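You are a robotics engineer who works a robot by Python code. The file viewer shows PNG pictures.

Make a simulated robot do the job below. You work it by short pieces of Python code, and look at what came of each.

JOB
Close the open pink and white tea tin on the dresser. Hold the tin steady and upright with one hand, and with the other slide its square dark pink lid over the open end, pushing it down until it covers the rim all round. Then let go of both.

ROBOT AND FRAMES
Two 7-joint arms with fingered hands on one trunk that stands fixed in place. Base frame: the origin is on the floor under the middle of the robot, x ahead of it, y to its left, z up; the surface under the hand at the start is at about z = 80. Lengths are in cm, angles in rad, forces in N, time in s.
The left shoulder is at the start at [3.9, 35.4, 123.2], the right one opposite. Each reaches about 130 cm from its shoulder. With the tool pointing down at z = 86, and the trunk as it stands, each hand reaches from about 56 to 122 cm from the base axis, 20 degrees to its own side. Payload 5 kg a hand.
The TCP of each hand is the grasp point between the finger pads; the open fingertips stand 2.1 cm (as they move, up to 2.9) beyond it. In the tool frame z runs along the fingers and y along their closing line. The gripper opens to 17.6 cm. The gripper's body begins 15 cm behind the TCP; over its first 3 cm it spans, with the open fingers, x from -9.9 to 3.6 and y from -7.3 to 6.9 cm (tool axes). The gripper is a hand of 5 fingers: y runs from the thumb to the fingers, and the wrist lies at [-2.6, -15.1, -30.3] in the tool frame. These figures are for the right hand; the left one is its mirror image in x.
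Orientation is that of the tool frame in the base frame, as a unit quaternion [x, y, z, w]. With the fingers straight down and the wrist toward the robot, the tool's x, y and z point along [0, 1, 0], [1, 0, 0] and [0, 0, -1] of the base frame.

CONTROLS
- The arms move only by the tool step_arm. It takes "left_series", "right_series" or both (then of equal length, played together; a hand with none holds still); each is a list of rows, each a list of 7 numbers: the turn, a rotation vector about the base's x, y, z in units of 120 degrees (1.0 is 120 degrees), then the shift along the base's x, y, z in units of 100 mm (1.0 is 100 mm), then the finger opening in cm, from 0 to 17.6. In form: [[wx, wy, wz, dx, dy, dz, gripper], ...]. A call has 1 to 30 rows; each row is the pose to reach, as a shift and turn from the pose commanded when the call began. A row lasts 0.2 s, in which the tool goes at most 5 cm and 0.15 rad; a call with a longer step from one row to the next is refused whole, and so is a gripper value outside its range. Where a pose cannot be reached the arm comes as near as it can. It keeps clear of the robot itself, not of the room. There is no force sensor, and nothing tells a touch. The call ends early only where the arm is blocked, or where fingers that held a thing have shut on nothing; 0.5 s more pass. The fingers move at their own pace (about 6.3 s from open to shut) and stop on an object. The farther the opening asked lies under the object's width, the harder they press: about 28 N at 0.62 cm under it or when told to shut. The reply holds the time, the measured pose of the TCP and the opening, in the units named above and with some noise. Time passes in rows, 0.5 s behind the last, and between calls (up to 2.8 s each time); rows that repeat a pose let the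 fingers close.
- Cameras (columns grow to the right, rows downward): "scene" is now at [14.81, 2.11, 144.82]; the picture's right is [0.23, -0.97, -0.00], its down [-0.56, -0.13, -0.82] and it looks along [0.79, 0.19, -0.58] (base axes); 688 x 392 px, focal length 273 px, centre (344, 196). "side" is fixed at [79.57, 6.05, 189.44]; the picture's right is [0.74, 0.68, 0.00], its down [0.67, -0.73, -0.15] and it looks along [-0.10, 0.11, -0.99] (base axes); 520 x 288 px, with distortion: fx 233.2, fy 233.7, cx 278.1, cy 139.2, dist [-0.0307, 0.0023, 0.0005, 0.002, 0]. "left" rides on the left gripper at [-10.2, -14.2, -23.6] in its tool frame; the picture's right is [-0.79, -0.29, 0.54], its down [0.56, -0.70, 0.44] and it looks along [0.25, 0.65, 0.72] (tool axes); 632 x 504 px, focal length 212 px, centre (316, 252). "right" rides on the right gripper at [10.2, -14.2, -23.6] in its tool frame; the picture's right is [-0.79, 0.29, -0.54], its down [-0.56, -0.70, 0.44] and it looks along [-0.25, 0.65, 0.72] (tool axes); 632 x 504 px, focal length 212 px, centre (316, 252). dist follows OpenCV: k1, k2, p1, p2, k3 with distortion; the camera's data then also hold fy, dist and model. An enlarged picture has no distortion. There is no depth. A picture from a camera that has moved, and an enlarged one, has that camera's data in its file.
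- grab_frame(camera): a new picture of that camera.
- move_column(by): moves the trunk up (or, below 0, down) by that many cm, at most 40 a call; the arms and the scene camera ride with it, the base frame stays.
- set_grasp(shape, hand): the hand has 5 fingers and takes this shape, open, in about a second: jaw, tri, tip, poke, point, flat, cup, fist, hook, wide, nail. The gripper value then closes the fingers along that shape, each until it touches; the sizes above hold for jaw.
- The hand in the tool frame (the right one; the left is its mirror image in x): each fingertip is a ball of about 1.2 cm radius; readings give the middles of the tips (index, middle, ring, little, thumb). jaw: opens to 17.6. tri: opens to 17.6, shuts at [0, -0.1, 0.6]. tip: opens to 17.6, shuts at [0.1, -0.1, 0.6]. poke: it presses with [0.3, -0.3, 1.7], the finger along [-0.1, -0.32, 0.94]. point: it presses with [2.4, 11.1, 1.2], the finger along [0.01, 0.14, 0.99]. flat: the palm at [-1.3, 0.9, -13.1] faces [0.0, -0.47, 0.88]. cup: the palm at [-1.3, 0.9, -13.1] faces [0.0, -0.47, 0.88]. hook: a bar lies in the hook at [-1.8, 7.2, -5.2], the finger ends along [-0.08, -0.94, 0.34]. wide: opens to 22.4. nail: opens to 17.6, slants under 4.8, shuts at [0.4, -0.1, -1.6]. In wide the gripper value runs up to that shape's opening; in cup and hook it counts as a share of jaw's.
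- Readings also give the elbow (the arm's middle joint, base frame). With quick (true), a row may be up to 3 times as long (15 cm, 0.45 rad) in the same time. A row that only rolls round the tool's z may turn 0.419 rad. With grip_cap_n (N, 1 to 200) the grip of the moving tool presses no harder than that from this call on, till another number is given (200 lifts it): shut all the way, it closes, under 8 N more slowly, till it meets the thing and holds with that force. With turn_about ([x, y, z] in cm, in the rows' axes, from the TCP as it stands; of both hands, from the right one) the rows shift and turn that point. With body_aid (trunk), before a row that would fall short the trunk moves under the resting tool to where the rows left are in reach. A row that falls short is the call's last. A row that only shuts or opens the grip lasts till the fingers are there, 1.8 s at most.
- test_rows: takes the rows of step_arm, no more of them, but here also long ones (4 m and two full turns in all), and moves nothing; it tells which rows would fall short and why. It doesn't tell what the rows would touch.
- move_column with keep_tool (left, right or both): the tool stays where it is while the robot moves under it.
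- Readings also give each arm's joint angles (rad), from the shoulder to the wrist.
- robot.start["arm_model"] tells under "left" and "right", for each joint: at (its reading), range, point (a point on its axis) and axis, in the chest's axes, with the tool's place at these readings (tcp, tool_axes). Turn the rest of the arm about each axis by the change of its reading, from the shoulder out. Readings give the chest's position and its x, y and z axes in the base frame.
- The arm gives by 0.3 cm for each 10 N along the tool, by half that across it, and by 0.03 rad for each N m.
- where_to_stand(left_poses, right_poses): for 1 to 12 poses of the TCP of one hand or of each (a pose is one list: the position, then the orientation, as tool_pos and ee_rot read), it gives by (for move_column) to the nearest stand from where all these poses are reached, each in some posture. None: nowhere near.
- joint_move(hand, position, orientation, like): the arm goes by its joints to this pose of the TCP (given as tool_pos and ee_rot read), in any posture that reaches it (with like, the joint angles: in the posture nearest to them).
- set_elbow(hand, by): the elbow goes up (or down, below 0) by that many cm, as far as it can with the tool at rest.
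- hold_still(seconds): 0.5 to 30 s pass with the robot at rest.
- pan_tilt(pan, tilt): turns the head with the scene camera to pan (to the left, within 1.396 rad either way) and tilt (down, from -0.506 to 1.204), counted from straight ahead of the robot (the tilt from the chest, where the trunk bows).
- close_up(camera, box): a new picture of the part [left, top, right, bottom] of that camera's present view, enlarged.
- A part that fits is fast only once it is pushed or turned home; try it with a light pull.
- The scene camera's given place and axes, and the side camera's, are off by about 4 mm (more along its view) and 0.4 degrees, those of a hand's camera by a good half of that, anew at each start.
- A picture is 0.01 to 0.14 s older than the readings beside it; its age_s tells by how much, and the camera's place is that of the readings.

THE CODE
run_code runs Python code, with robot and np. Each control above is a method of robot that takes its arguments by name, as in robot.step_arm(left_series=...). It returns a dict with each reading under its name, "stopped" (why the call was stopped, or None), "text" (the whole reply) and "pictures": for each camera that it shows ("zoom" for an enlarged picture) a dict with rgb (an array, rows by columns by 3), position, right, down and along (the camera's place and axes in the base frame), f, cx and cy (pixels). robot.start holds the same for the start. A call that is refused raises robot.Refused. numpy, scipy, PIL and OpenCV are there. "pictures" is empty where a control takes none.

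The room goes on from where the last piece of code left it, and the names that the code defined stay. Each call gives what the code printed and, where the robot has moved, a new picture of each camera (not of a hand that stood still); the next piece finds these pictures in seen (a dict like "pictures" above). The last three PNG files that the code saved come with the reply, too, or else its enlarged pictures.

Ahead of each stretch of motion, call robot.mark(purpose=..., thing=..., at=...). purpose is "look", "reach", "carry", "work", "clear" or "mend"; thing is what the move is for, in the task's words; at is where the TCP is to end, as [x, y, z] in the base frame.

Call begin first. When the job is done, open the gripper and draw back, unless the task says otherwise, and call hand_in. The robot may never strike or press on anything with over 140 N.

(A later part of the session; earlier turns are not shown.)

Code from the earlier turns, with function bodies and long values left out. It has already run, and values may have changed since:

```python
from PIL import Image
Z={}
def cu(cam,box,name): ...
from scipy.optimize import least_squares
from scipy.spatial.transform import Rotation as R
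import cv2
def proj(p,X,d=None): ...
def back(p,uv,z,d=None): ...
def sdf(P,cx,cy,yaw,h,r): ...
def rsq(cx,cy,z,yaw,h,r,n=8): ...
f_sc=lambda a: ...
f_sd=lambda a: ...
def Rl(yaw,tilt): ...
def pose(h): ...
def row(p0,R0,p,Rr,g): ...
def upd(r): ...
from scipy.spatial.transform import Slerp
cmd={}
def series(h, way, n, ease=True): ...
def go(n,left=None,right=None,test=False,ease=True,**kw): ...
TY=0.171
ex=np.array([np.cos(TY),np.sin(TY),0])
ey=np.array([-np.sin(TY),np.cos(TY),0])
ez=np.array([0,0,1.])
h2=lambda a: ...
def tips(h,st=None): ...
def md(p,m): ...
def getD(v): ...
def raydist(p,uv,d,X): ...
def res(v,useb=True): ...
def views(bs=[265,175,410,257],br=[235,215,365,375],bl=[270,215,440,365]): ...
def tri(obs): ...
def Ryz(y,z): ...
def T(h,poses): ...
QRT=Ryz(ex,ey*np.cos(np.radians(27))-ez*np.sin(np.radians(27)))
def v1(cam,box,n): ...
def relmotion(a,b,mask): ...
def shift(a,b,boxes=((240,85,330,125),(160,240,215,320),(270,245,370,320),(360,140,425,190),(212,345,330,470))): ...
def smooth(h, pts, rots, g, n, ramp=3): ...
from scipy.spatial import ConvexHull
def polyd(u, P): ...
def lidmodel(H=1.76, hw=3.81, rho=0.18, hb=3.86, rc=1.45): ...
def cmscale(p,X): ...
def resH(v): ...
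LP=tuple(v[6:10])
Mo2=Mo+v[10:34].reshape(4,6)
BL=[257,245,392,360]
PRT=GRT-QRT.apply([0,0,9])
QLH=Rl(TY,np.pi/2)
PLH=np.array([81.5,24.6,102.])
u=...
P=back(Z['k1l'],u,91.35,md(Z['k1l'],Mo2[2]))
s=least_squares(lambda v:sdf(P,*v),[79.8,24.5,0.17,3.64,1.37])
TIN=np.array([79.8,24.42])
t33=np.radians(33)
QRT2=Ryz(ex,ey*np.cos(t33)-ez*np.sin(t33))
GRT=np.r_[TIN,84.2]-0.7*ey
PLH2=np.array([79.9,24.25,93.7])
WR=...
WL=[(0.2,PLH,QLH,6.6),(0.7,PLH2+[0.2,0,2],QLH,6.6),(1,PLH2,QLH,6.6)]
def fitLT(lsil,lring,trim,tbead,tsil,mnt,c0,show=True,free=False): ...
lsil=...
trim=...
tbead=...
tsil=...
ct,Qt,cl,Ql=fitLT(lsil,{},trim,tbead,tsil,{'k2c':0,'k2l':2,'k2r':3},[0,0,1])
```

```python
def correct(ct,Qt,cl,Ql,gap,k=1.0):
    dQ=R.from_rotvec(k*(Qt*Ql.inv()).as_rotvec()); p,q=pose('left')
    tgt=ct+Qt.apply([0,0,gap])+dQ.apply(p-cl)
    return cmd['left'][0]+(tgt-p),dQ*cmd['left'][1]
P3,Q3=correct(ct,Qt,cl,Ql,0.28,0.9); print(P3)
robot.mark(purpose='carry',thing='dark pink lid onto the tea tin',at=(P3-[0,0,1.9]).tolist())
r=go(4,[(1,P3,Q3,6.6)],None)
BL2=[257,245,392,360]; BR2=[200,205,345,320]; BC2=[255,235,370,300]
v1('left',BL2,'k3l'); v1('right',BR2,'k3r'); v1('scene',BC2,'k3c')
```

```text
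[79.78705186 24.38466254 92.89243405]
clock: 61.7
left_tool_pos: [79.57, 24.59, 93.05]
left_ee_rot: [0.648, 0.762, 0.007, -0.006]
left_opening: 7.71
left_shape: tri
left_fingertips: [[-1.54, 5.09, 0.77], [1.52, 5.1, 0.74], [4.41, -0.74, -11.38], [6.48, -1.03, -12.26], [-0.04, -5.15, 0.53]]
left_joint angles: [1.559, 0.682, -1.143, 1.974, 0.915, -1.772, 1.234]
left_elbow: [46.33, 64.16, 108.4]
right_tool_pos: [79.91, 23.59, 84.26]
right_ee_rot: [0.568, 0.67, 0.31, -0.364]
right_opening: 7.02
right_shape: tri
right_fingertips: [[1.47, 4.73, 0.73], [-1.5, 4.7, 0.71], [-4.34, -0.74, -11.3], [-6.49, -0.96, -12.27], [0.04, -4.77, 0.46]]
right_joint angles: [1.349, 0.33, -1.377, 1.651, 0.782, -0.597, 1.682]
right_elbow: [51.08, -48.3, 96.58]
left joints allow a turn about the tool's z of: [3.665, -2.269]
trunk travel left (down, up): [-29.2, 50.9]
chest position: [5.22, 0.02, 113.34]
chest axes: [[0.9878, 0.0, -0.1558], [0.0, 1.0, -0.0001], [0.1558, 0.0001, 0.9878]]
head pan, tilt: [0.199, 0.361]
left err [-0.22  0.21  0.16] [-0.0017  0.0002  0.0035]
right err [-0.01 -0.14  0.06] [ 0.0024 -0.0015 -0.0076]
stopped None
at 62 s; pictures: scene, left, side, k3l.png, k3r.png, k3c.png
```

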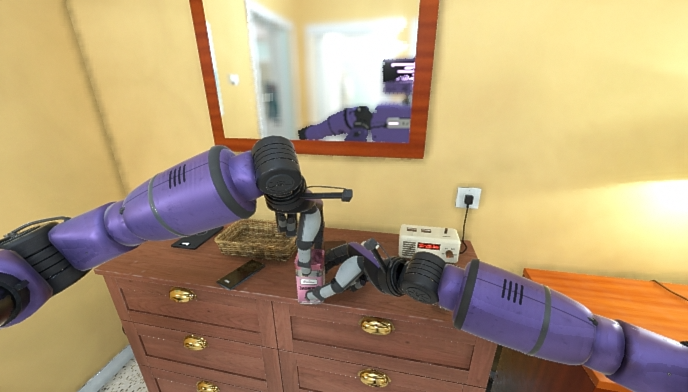

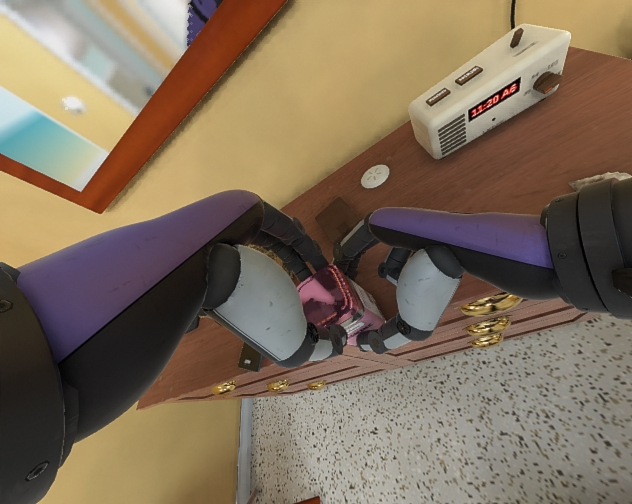

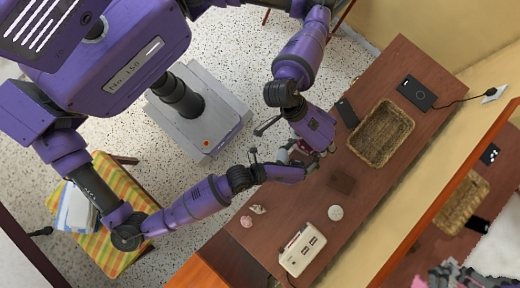

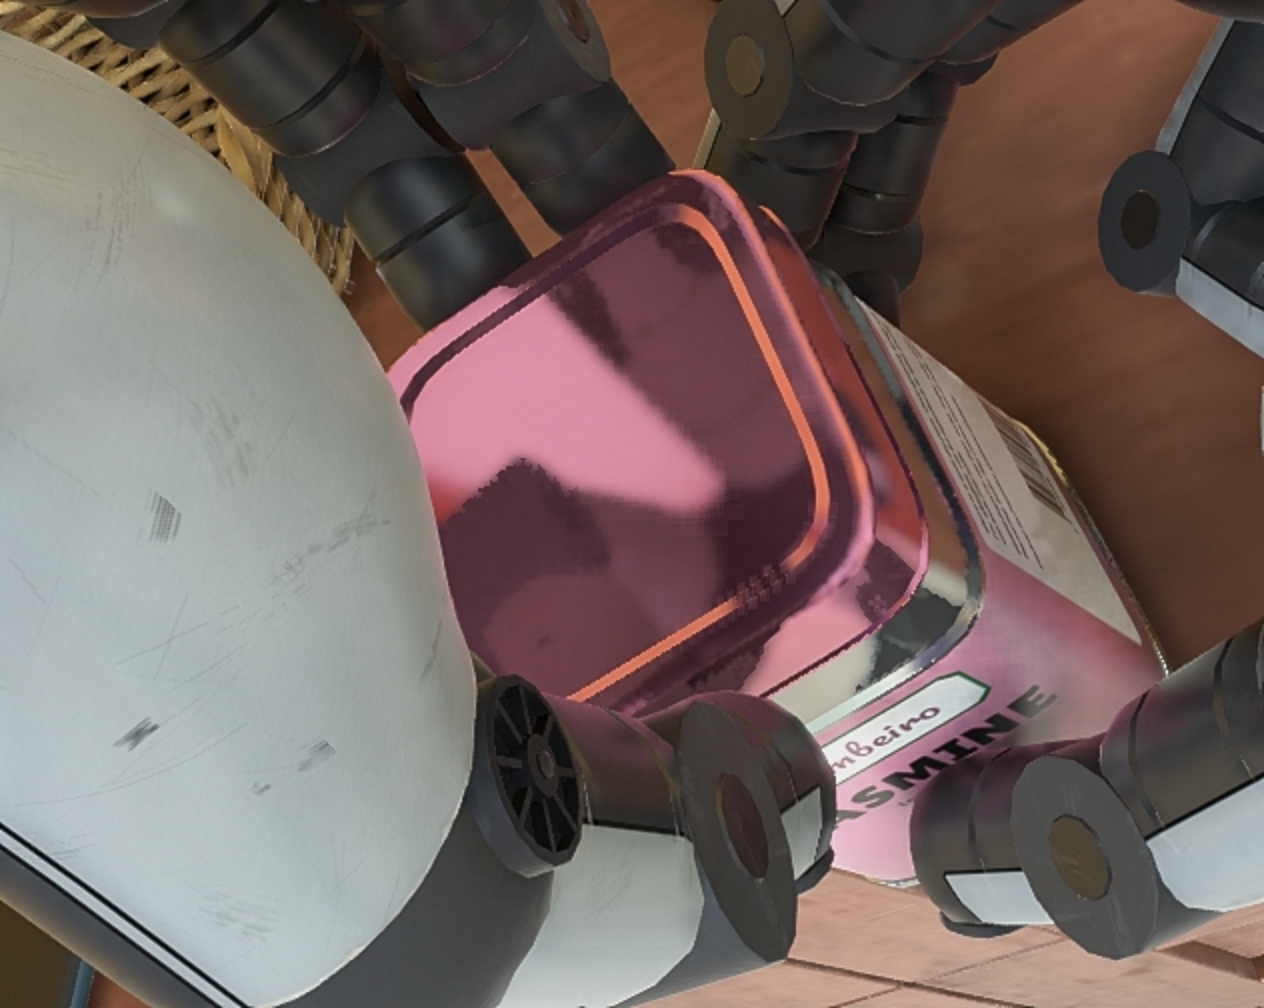

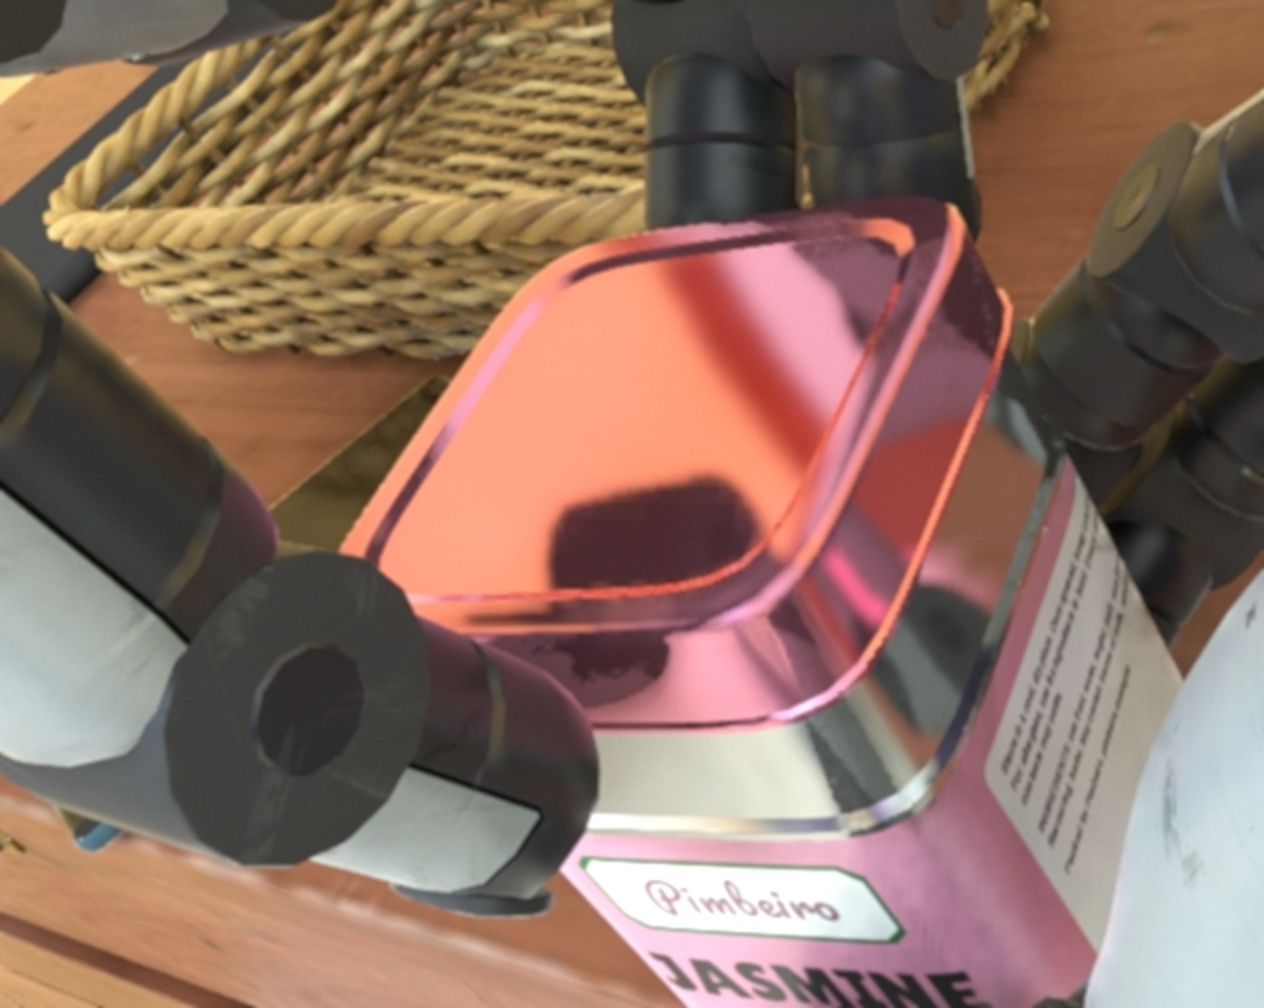

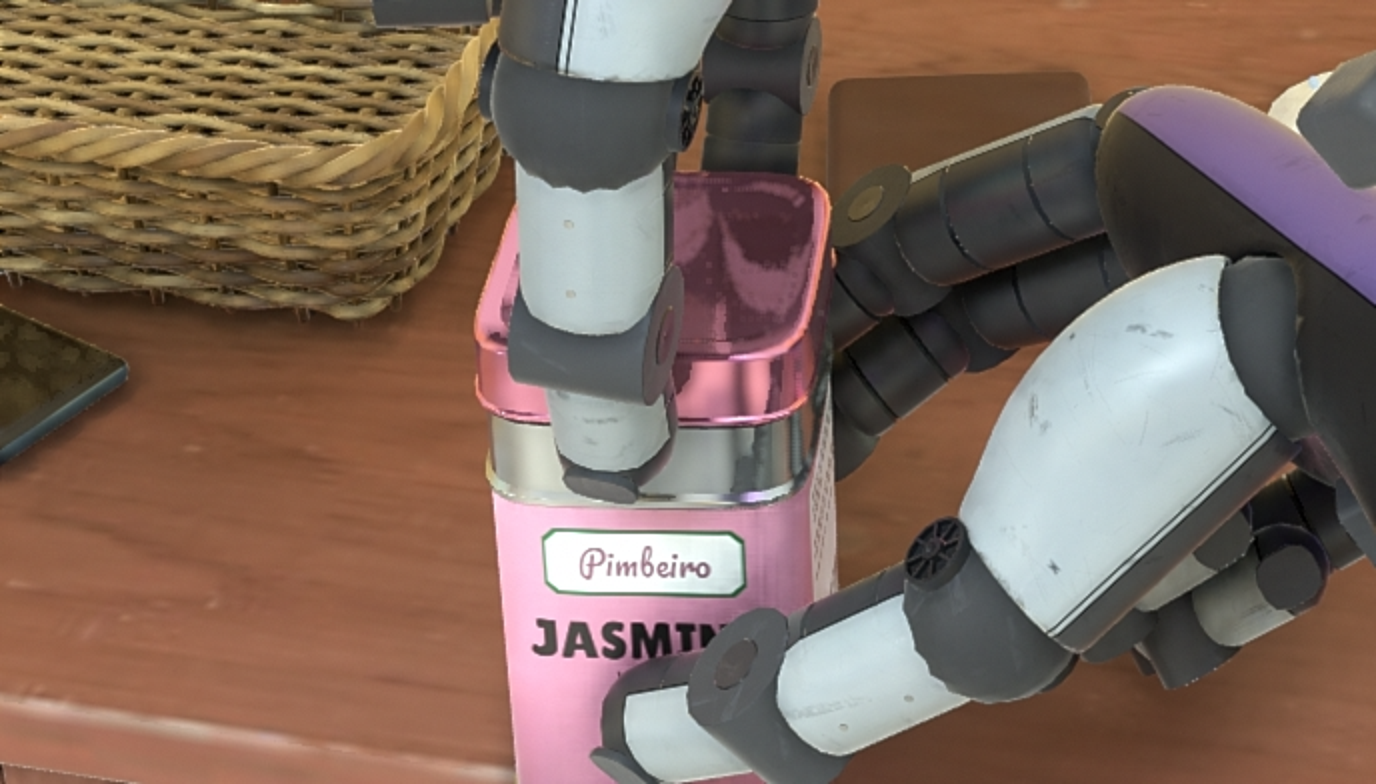

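```python
lsil3={'k3l':h2([(400,362),(440,325),(500,287),(560,244),(620,202),(685,170),(715,175),(785,224),(830,307),(880,417),(920,505),(929,552),(908,602),(870,636),(820,668),(775,695)]),
'k3r':h2([(345,540),(400,457),(460,372),(520,292),(565,257),(620,236),(720,221),(820,206),(920,197),(950,202),(1013,315),(997,378),(960,468),(920,570),(880,650),(835,700),(790,723),(720,730),(610,730)]),
'k3c':h2([(700,171),(780,173),(820,183),(510,215),(492,270),(475,330),(476,395),(495,417),(535,425),(700,425),(750,426),(795,412),(817,370),(829,305),(836,255)])}
trim3={'k3r':trim['k2r'],'k3c':trim['k2c']-[0.5,0]}
tbead3={'k3l':h2([(855,310),(900,400),(945,490),(977,570),(973,620),(932,663),(865,703)]),'k3r':tbead['k2r'],'k3c':tbead['k2c']-[0.5,0]}
tsil3={'k3l':h2([(890,322),(950,371),(1015,421)]),'k3r':tsil['k2r'],'k3c':tsil['k2c']-[0.5,0]}
ct,Qt,cl,Ql=fitLT(lsil3,{},trim3,tbead3,tsil3,{'k3c':0,'k3l':2,'k3r':3},[0,0,0.3],show=False)
```

```text
tin [79.68 24.35 91.38] [-0.0041  0.0067 -0.0081] | lid in tin [-0.007 -0.026  0.254] [-0.0082 -0.0049  0.0057] | sd [0.033 0.019 0.038 0.005 0.007 0.006] rms 0.85
at 62 s; pictures: none, as the robot has not moved
```

```python
Q4=R.from_rotvec(Qt.apply([0.005,0.002,-0.004]))*Q3; P4=P3+[0.01,0.02,-1.0]
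robot.mark(purpose='work',thing='dark pink lid, pushed down over the rim of the tea tin',at=(P3-[0,0,2.0]).tolist())
r=go(5,[(1,P4,Q4,6.6)],None,ease=False)
v1('left',BL2,'k4l'); v1('right',BR2,'k4r'); v1('scene',BC2,'k4c')
```

```text
clock: 63.2
left_tool_pos: [79.62, 24.47, 92.04]
left_ee_rot: [0.651, 0.759, 0.011, -0.01]
left_opening: 7.71
left_shape: tri
left_fingertips: [[-1.54, 5.09, 0.77], [1.52, 5.1, 0.74], [4.41, -0.74, -11.38], [6.48, -1.03, -12.26], [-0.04, -5.15, 0.53]]
left_joint angles: [1.55, 0.682, -1.152, 1.974, 0.904, -1.766, 1.225]
left_elbow: [46.08, 64.22, 108.05]
right_tool_pos: [79.91, 23.58, 84.26]
right_ee_rot: [0.568, 0.67, 0.31, -0.364]
right_opening: 7.02
right_shape: tri
right_fingertips: [[1.47, 4.73, 0.73], [-1.5, 4.7, 0.71], [-4.34, -0.74, -11.3], [-6.49, -0.96, -12.27], [0.04, -4.77, 0.46]]
right_joint angles: [1.347, 0.33, -1.377, 1.651, 0.782, -0.597, 1.682]
right_elbow: [51.08, -48.3, 96.58]
left joints allow a turn about the tool's z of: [3.665, -2.269]
trunk travel left (down, up): [-29.2, 50.9]
chest position: [5.21, 0.02, 113.34]
chest axes: [[0.9878, 0.0, -0.1558], [0.0, 1.0, -0.0001], [0.1558, 0.0001, 0.9878]]
head pan, tilt: [0.199, 0.361]
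left err [-0.18  0.07  0.15] [ 0.005  -0.0016 -0.0009]
right err [-0.01 -0.15  0.06] [ 0.0024 -0.0015 -0.0076]
stopped None
at 63 s; pictures: scene, left, side, k4l.png, k4r.png, k4c.png
```

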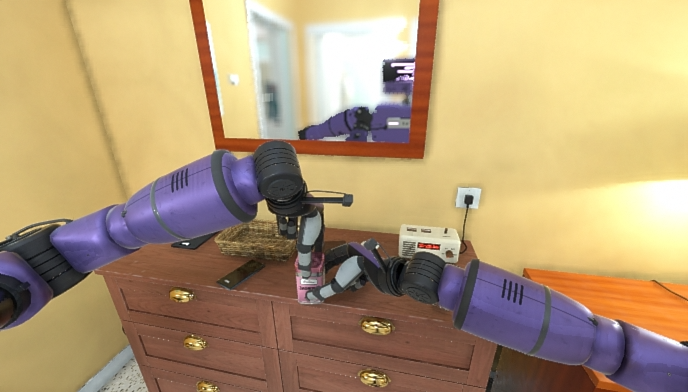

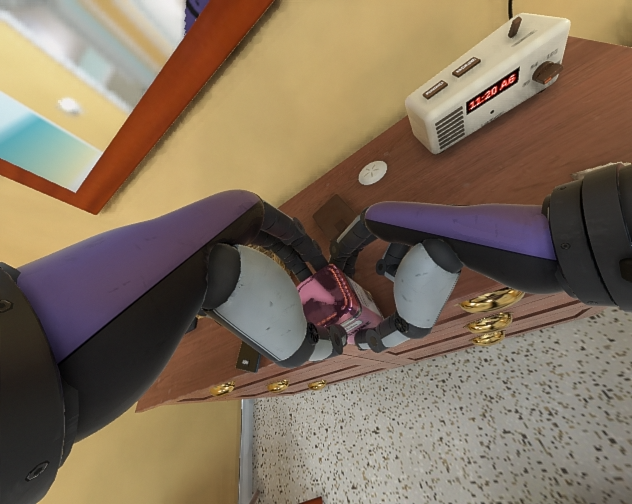

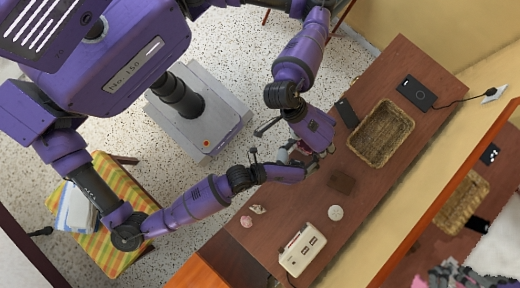

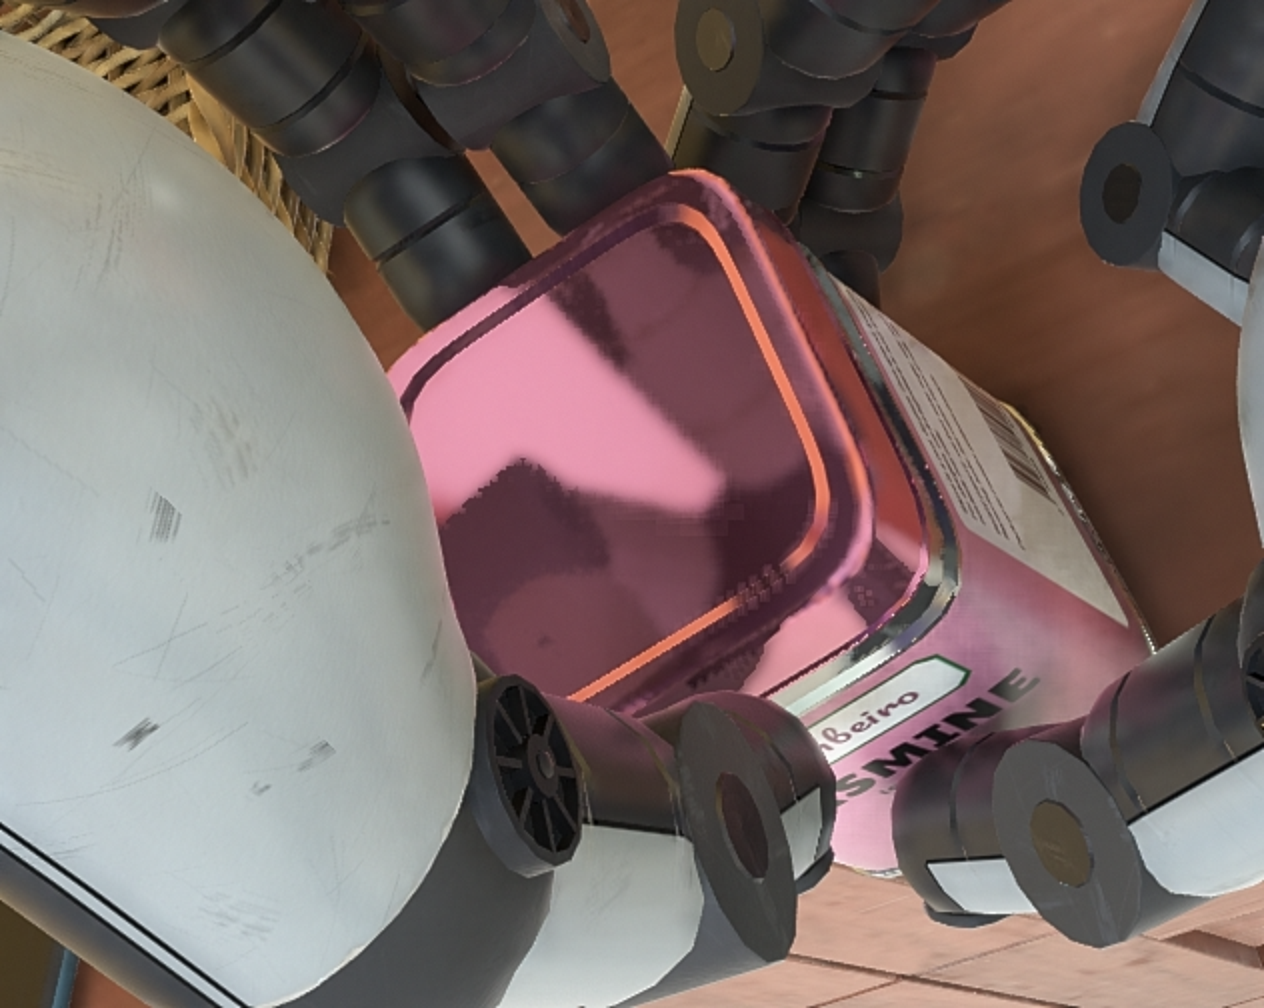

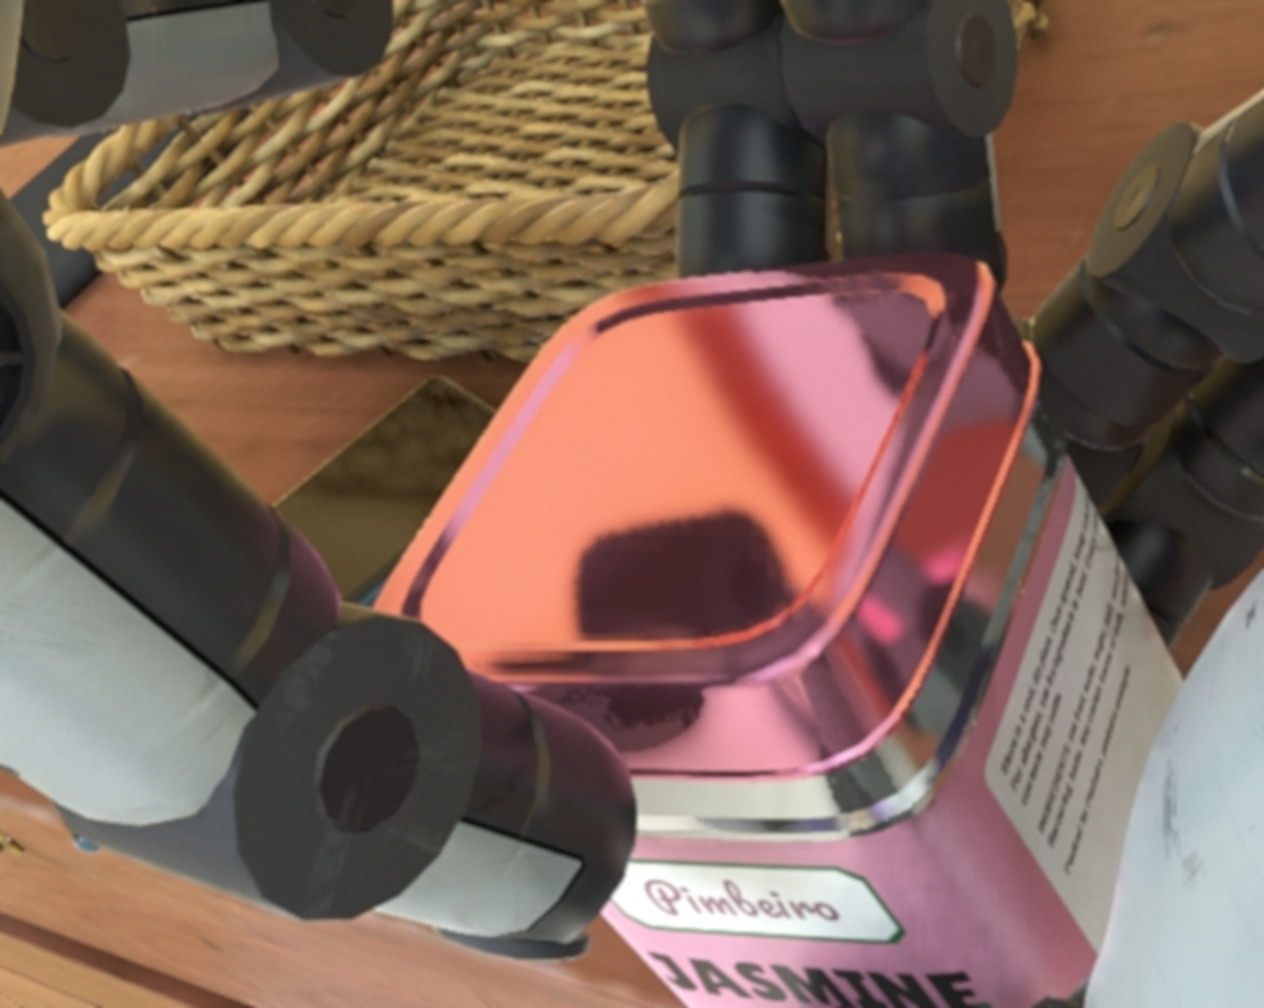

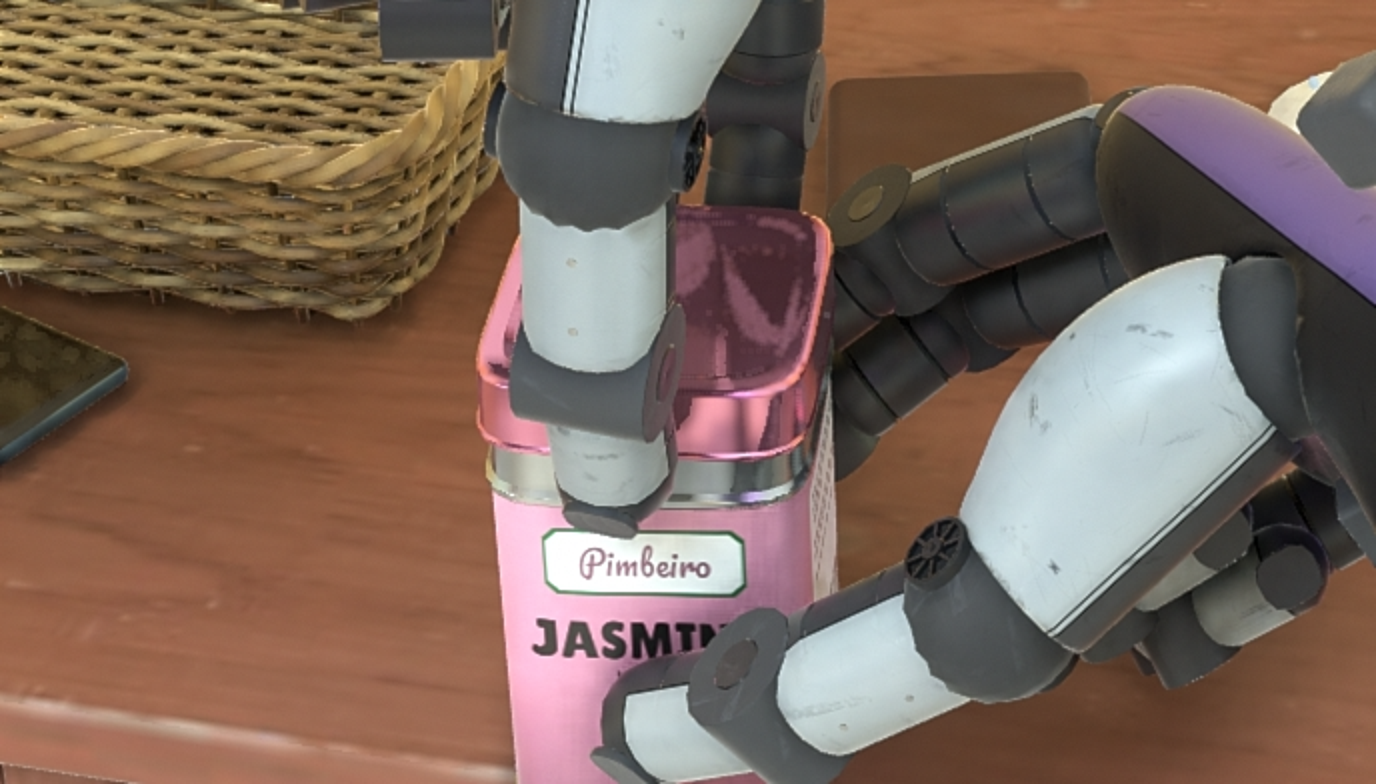

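```python
P5=P4+[0,0.05,-1.4]; Q5=R.from_rotvec(Qt.apply([-0.002,0,0.001]))*Q4
r=go(8,[(0.88,P5,Q5,6.6),(1,P5,Q5,6.6)],None,ease=False,grip_cap_n=24)
v1('left',BL2,'k5l'); v1('right',BR2,'k5r'); v1('scene',BC2,'k5c')
```

```text
clock: 64.9
left_tool_pos: [79.69, 24.41, 91.16]
left_ee_rot: [0.651, 0.759, 0.008, -0.008]
left_opening: 7.53
left_shape: tri
left_fingertips: [[-1.6, 5.06, 0.74], [1.52, 5.1, 0.74], [4.41, -0.74, -11.38], [6.48, -1.03, -12.26], [0.09, -5.15, 0.46]]
left_joint angles: [1.543, 0.689, -1.164, 1.977, 0.899, -1.747, 1.234]
left_elbow: [45.78, 64.48, 107.88]
right_tool_pos: [79.9, 23.57, 84.26]
right_ee_rot: [0.568, 0.67, 0.31, -0.364]
right_opening: 7.02
right_shape: tri
right_fingertips: [[1.47, 4.73, 0.73], [-1.5, 4.7, 0.71], [-4.34, -0.74, -11.3], [-6.49, -0.96, -12.27], [0.04, -4.77, 0.46]]
right_joint angles: [1.347, 0.33, -1.377, 1.649, 0.782, -0.595, 1.682]
right_elbow: [51.08, -48.3, 96.58]
left joints allow a turn about the tool's z of: [3.665, -2.269]
trunk travel left (down, up): [-29.2, 50.9]
chest position: [5.13, -0.04, 113.41]
chest axes: [[0.9879, 0.0, -0.1548], [0.0, 1.0, 0.0], [0.1548, 0.0, 0.9879]]
head pan, tilt: [0.199, 0.361]
left err [-0.11 -0.04  0.67] [-0.0002 -0.0004 -0.0019]
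right err [-0.02 -0.16  0.06] [ 0.0024 -0.0015 -0.0076]
stopped None
at 65 s; pictures: scene, left, side, k5l.png, k5r.png, k5c.png
```

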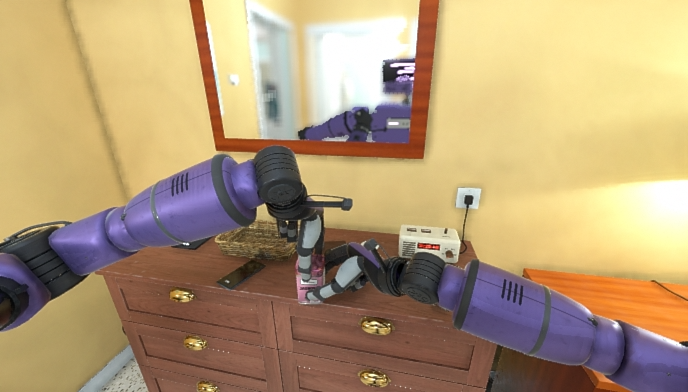

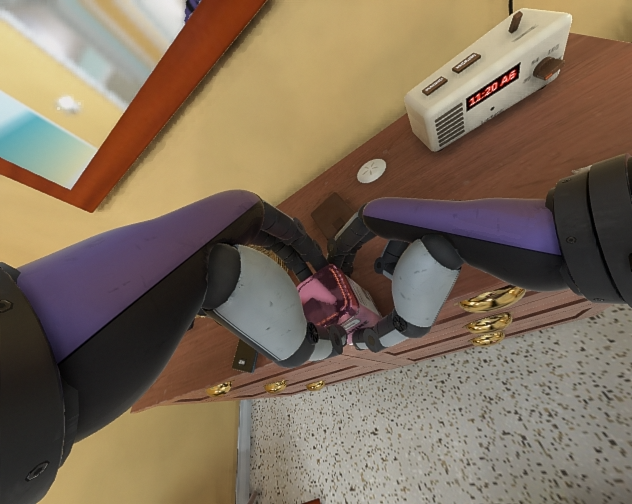

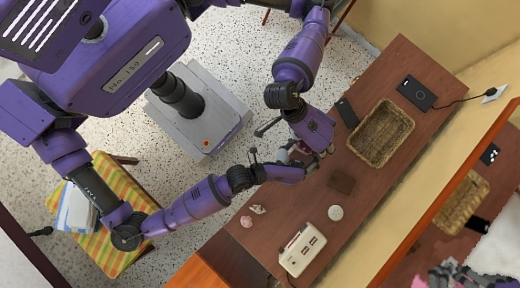

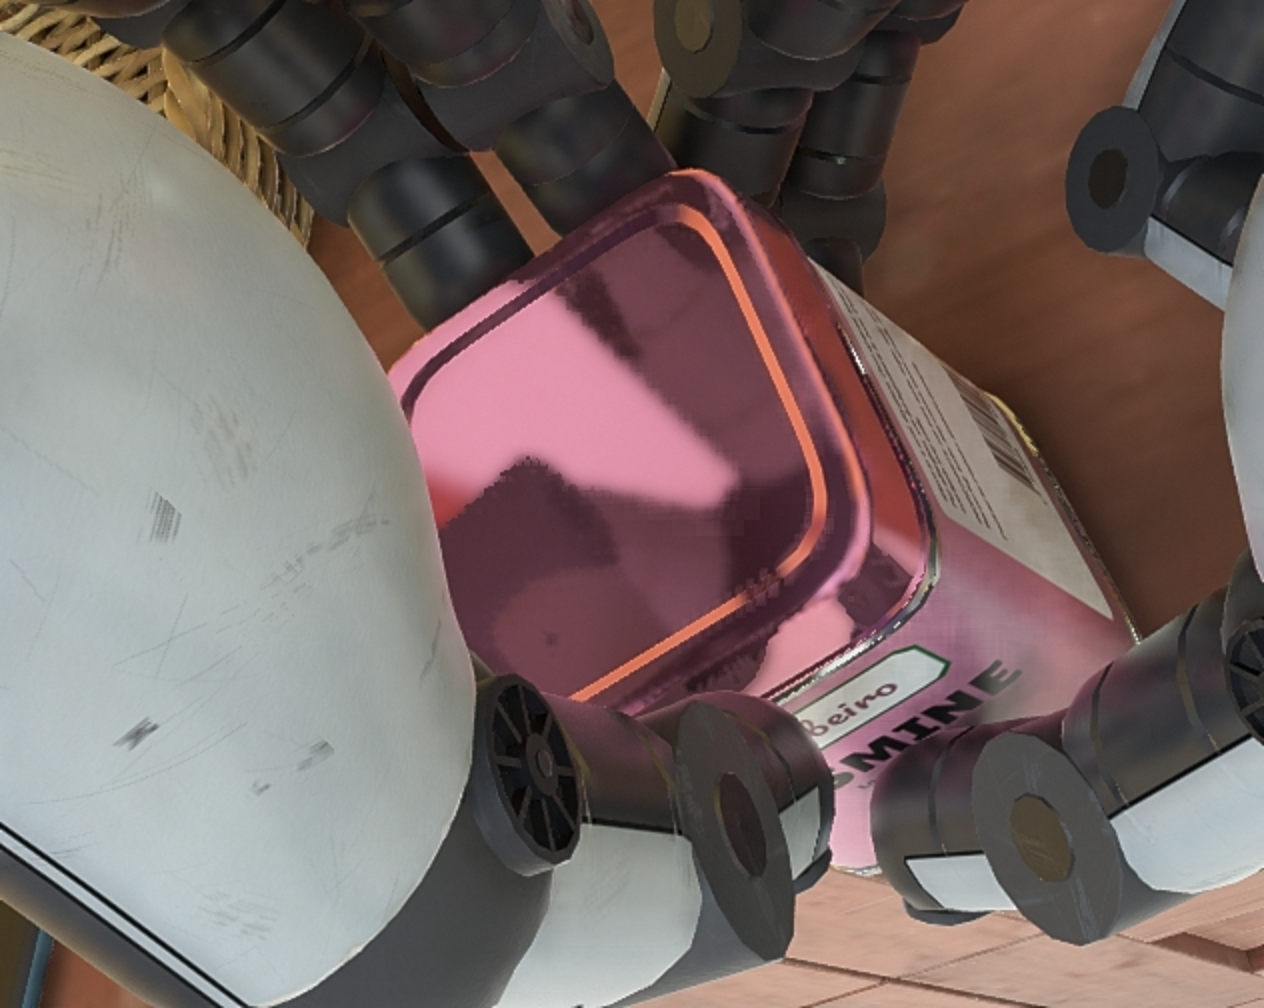

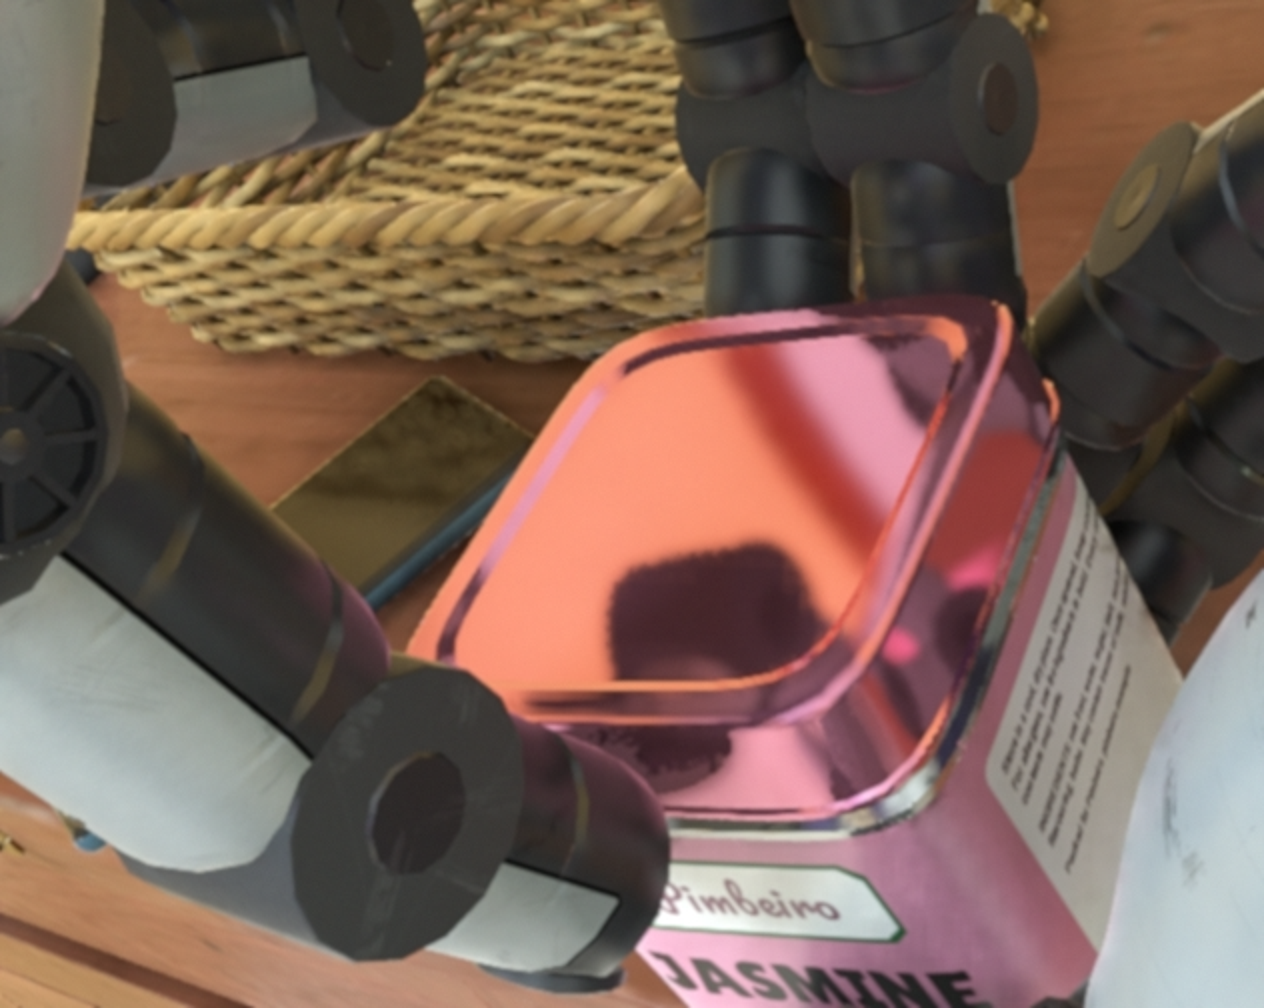

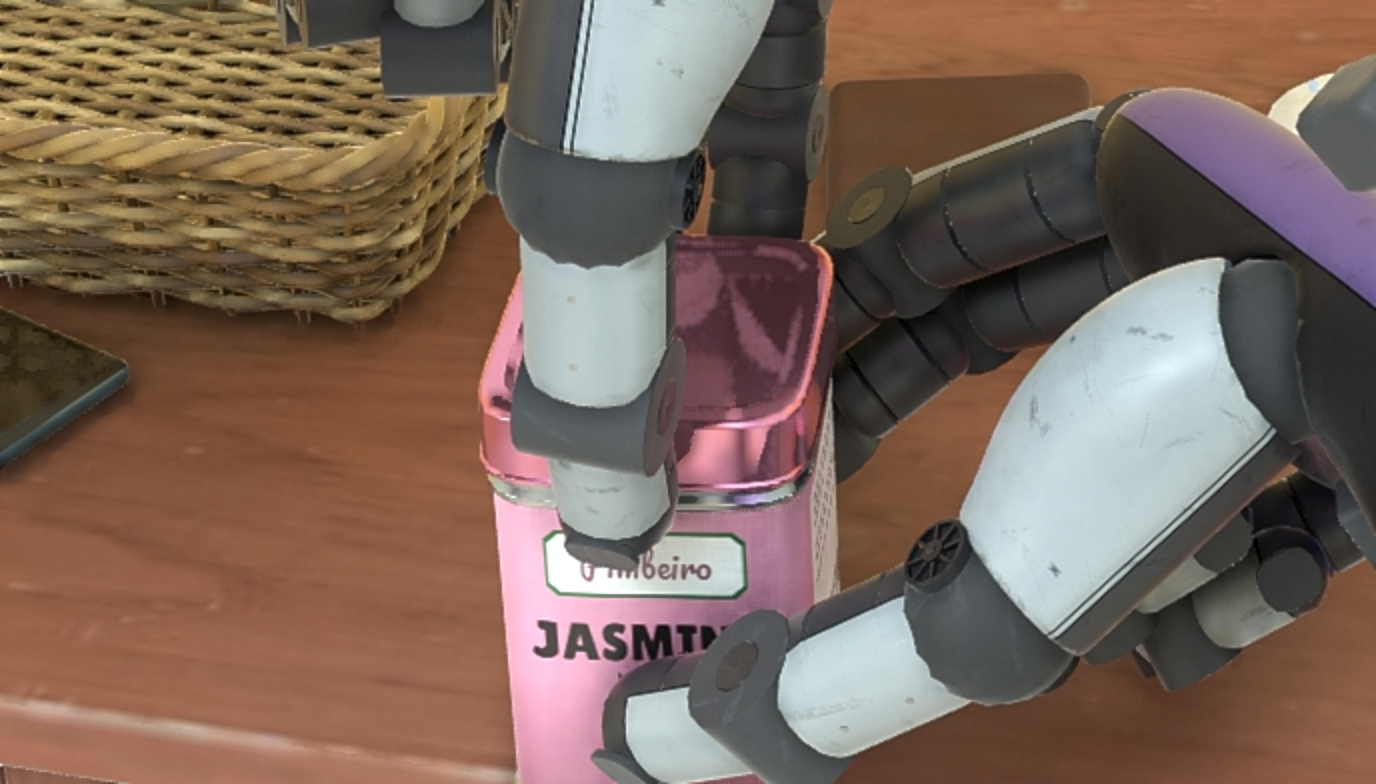

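```python
P6=P5+[0,0,-0.35]
r=go(3,[(0.67,P6,Q5,6.6),(1,P6,Q5,6.6)],None,ease=False,grip_cap_n=28)
v1('right',BR2,'k6r'); v1('left',BL2,'k6l')
bx=((470,135,515,175),(290,155,350,200),(400,370,470,408),(340,425,460,480),(150,340,320,490))
shift('k5r','k6r',bx)
```

```text
clock: 65.6
left_tool_pos: [79.72, 24.39, 91.13]
left_ee_rot: [0.652, 0.758, 0.008, -0.008]
left_opening: 7.54
left_shape: tri
left_fingertips: [[-1.46, 4.9, 0.67], [1.49, 4.97, 0.66], [4.41, -0.74, -11.38], [6.48, -1.03, -12.26], [0.09, -5.15, 0.46]]
left_joint angles: [1.541, 0.689, -1.162, 1.976, 0.899, -1.745, 1.23]
left_elbow: [45.78, 64.48, 107.88]
right_tool_pos: [79.89, 23.57, 84.26]
right_ee_rot: [0.568, 0.67, 0.31, -0.364]
right_opening: 7.02
right_shape: tri
right_fingertips: [[1.47, 4.73, 0.73], [-1.5, 4.7, 0.71], [-4.34, -0.74, -11.3], [-6.49, -0.96, -12.27], [0.04, -4.77, 0.46]]
right_joint angles: [1.347, 0.33, -1.377, 1.649, 0.782, -0.595, 1.682]
right_elbow: [51.08, -48.3, 96.58]
left joints allow a turn about the tool's z of: [3.84, -2.269]
trunk travel left (down, up): [-29.2, 50.9]
chest position: [5.11, -0.05, 113.41]
chest axes: [[0.988, 0.0, -0.1546], [0.0, 1.0, 0.0001], [0.1546, -0.0001, 0.988]]
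head pan, tilt: [0.199, 0.361]
left err [-0.08 -0.06  0.99] [-0.0002 -0.0004 -0.0047]
right err [-0.03 -0.16  0.06] [ 0.0024 -0.0015 -0.0076]
stopped None
k5r k6r [[0.1, -0.3, 1.0], [0.2, -0.3, 1.0], [0.4, -0.4, 1.0], [0.4, -0.3, 0.99], [1.6, -0.2, 1.0]]
at 66 s; pictures: scene, side, k6r.png, k6l.png
```

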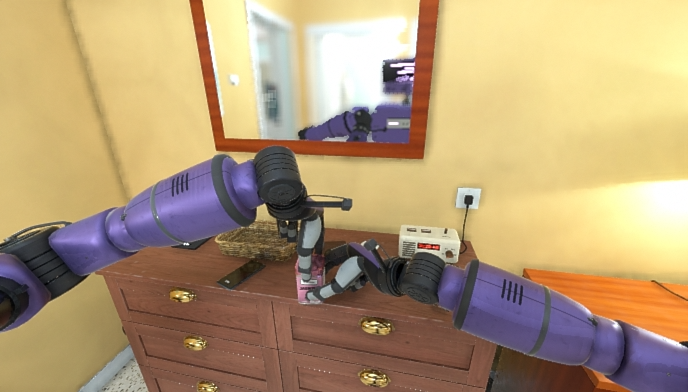

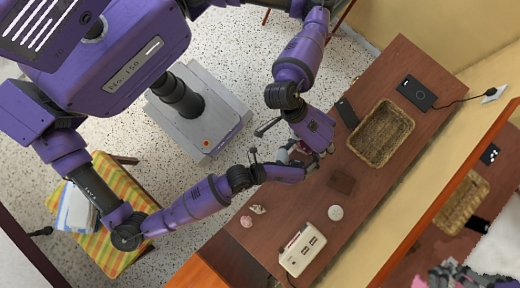

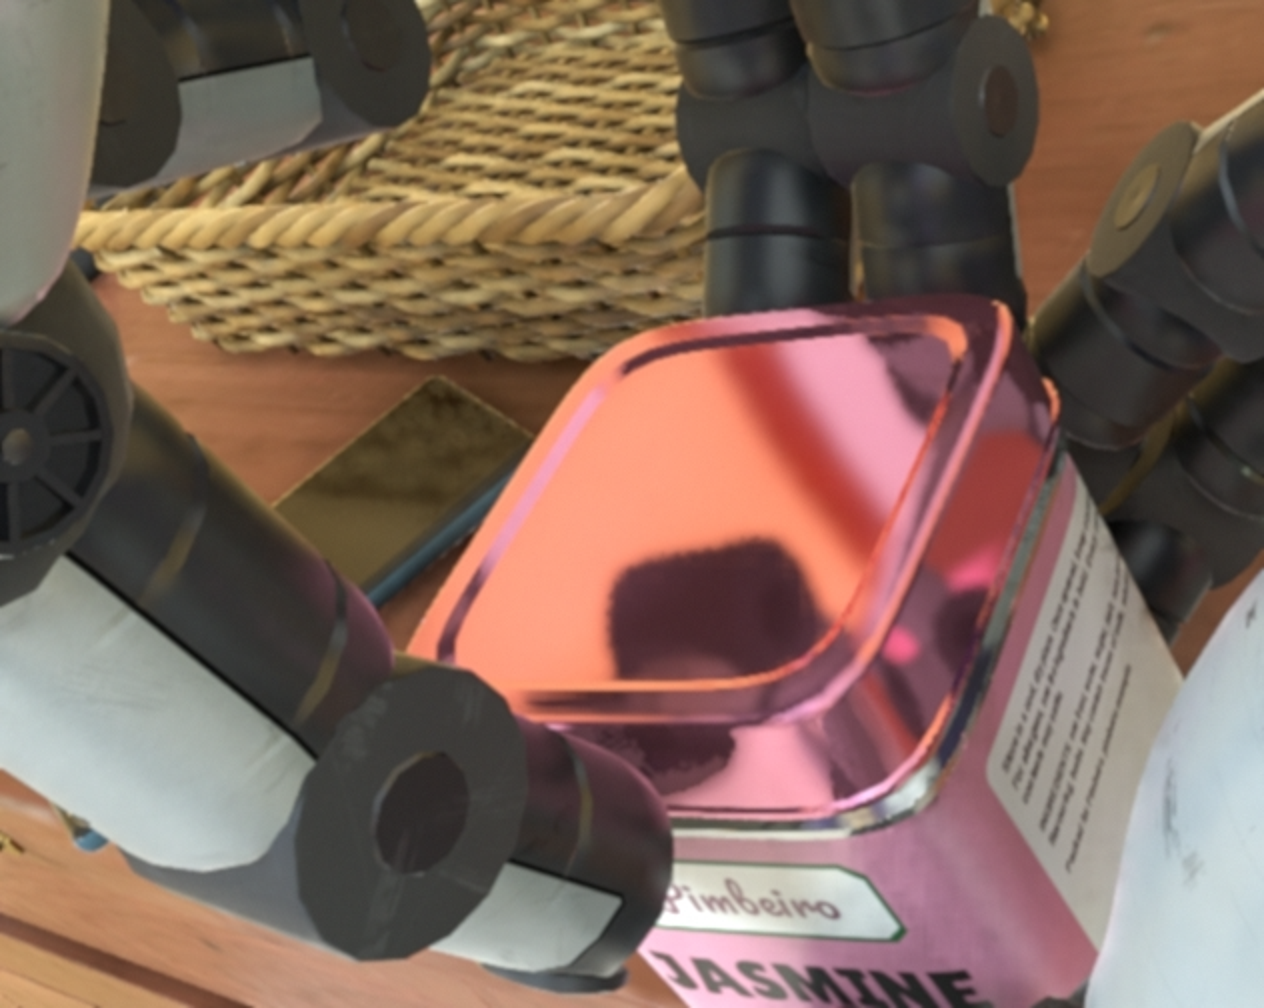

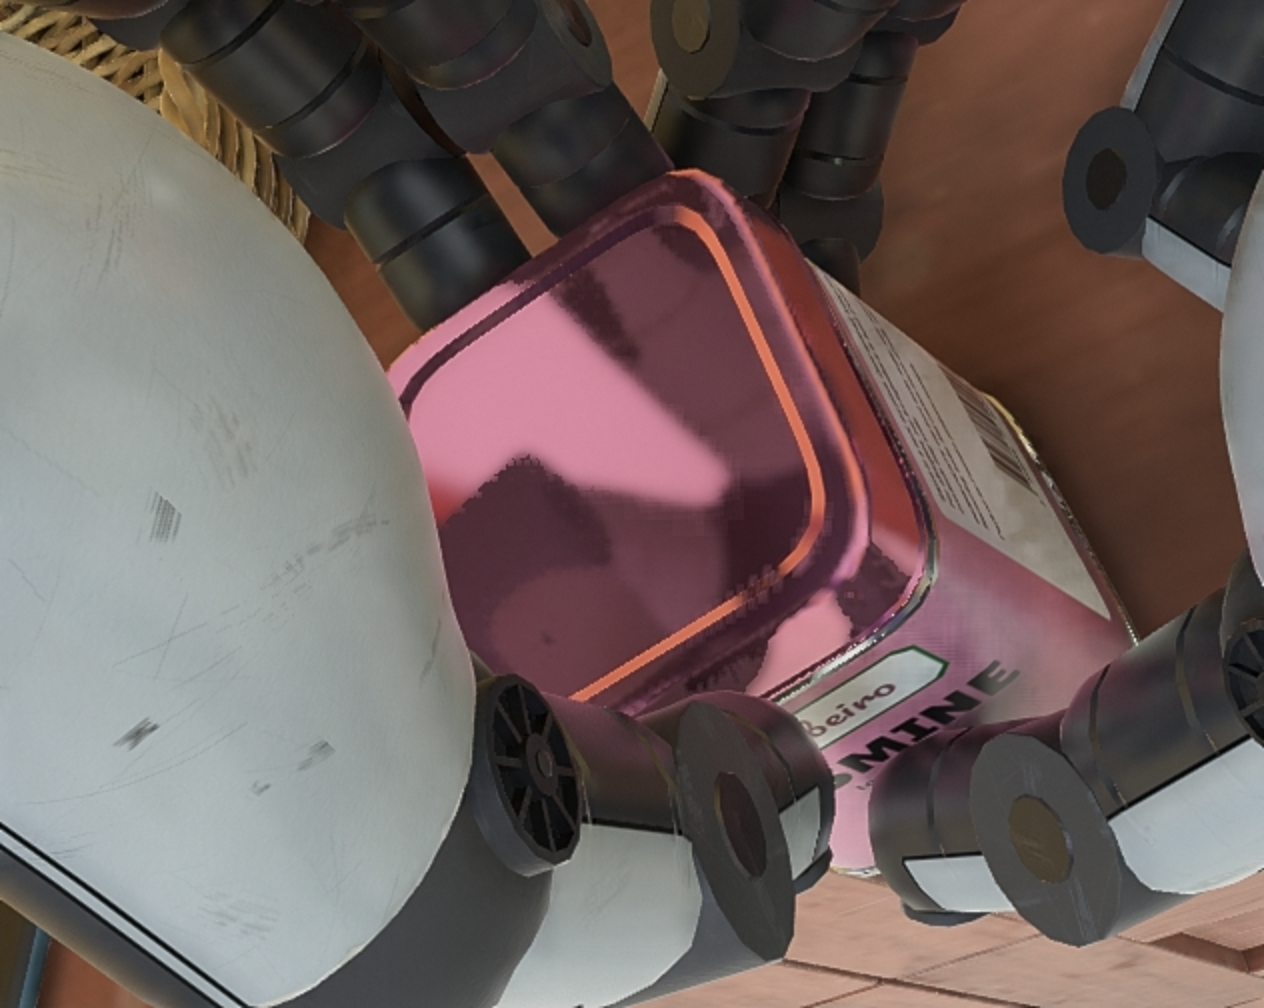

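```python
P7=np.array([P5[0],P5[1],91.17])
robot.mark(purpose='work',thing='dark pink lid, checked with a light pull',at=P7.tolist())
r=go(4,[(1,P7,Q5,6.6)],None,grip_cap_n=14)
v1('right',BR2,'k7r'); v1('scene',BC2,'k7c')
shift('k6r','k7r',bx+((180,180,260,230),))
```

```text
clock: 66.9
left_tool_pos: [79.73, 24.46, 91.38]
left_ee_rot: [0.651, 0.759, 0.006, -0.009]
left_opening: 7.53
left_shape: tri
left_fingertips: [[-1.51, 5.08, 0.73], [1.46, 5.08, 0.66], [4.41, -0.74, -11.38], [6.48, -1.03, -12.26], [-0.06, -5.16, 0.43]]
left_joint angles: [1.543, 0.688, -1.159, 1.974, 0.904, -1.754, 1.232]
left_elbow: [46.05, 64.34, 107.58]
right_tool_pos: [79.89, 23.6, 84.31]
right_ee_rot: [0.567, 0.671, 0.309, -0.364]
right_opening: 7.01
right_shape: tri
right_fingertips: [[1.47, 4.73, 0.73], [-1.5, 4.7, 0.71], [-4.34, -0.74, -11.3], [-6.49, -0.96, -12.27], [0.04, -4.77, 0.46]]
right_joint angles: [1.351, 0.332, -1.379, 1.649, 0.791, -0.592, 1.677]
right_elbow: [51.01, -48.31, 96.86]
left joints allow a turn about the tool's z of: [3.665, -2.269]
trunk travel left (down, up): [-29.2, 50.9]
chest position: [5.24, -0.11, 113.42]
chest axes: [[0.9878, 0.0, -0.1555], [0.0, 1.0, -0.0001], [0.1555, 0.0001, 0.9878]]
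head pan, tilt: [0.199, 0.361]
left err [-0.07  0.01  0.21] [-0.0019  0.0037 -0.0018]
right err [-0.03 -0.13  0.11] [ 0.0012 -0.0017 -0.0044]
stopped None
k6r k7r [[1.4, 0.4, 0.99], [0.2, 0.2, 0.99], [2.6, 1.4, 0.98], [2.4, 0.8, 0.99], [0.3, 0.2, 0.96], [2.6, -0.7, 0.98]]
at 67 s; pictures: scene, side, k7r.png, k7c.png
```

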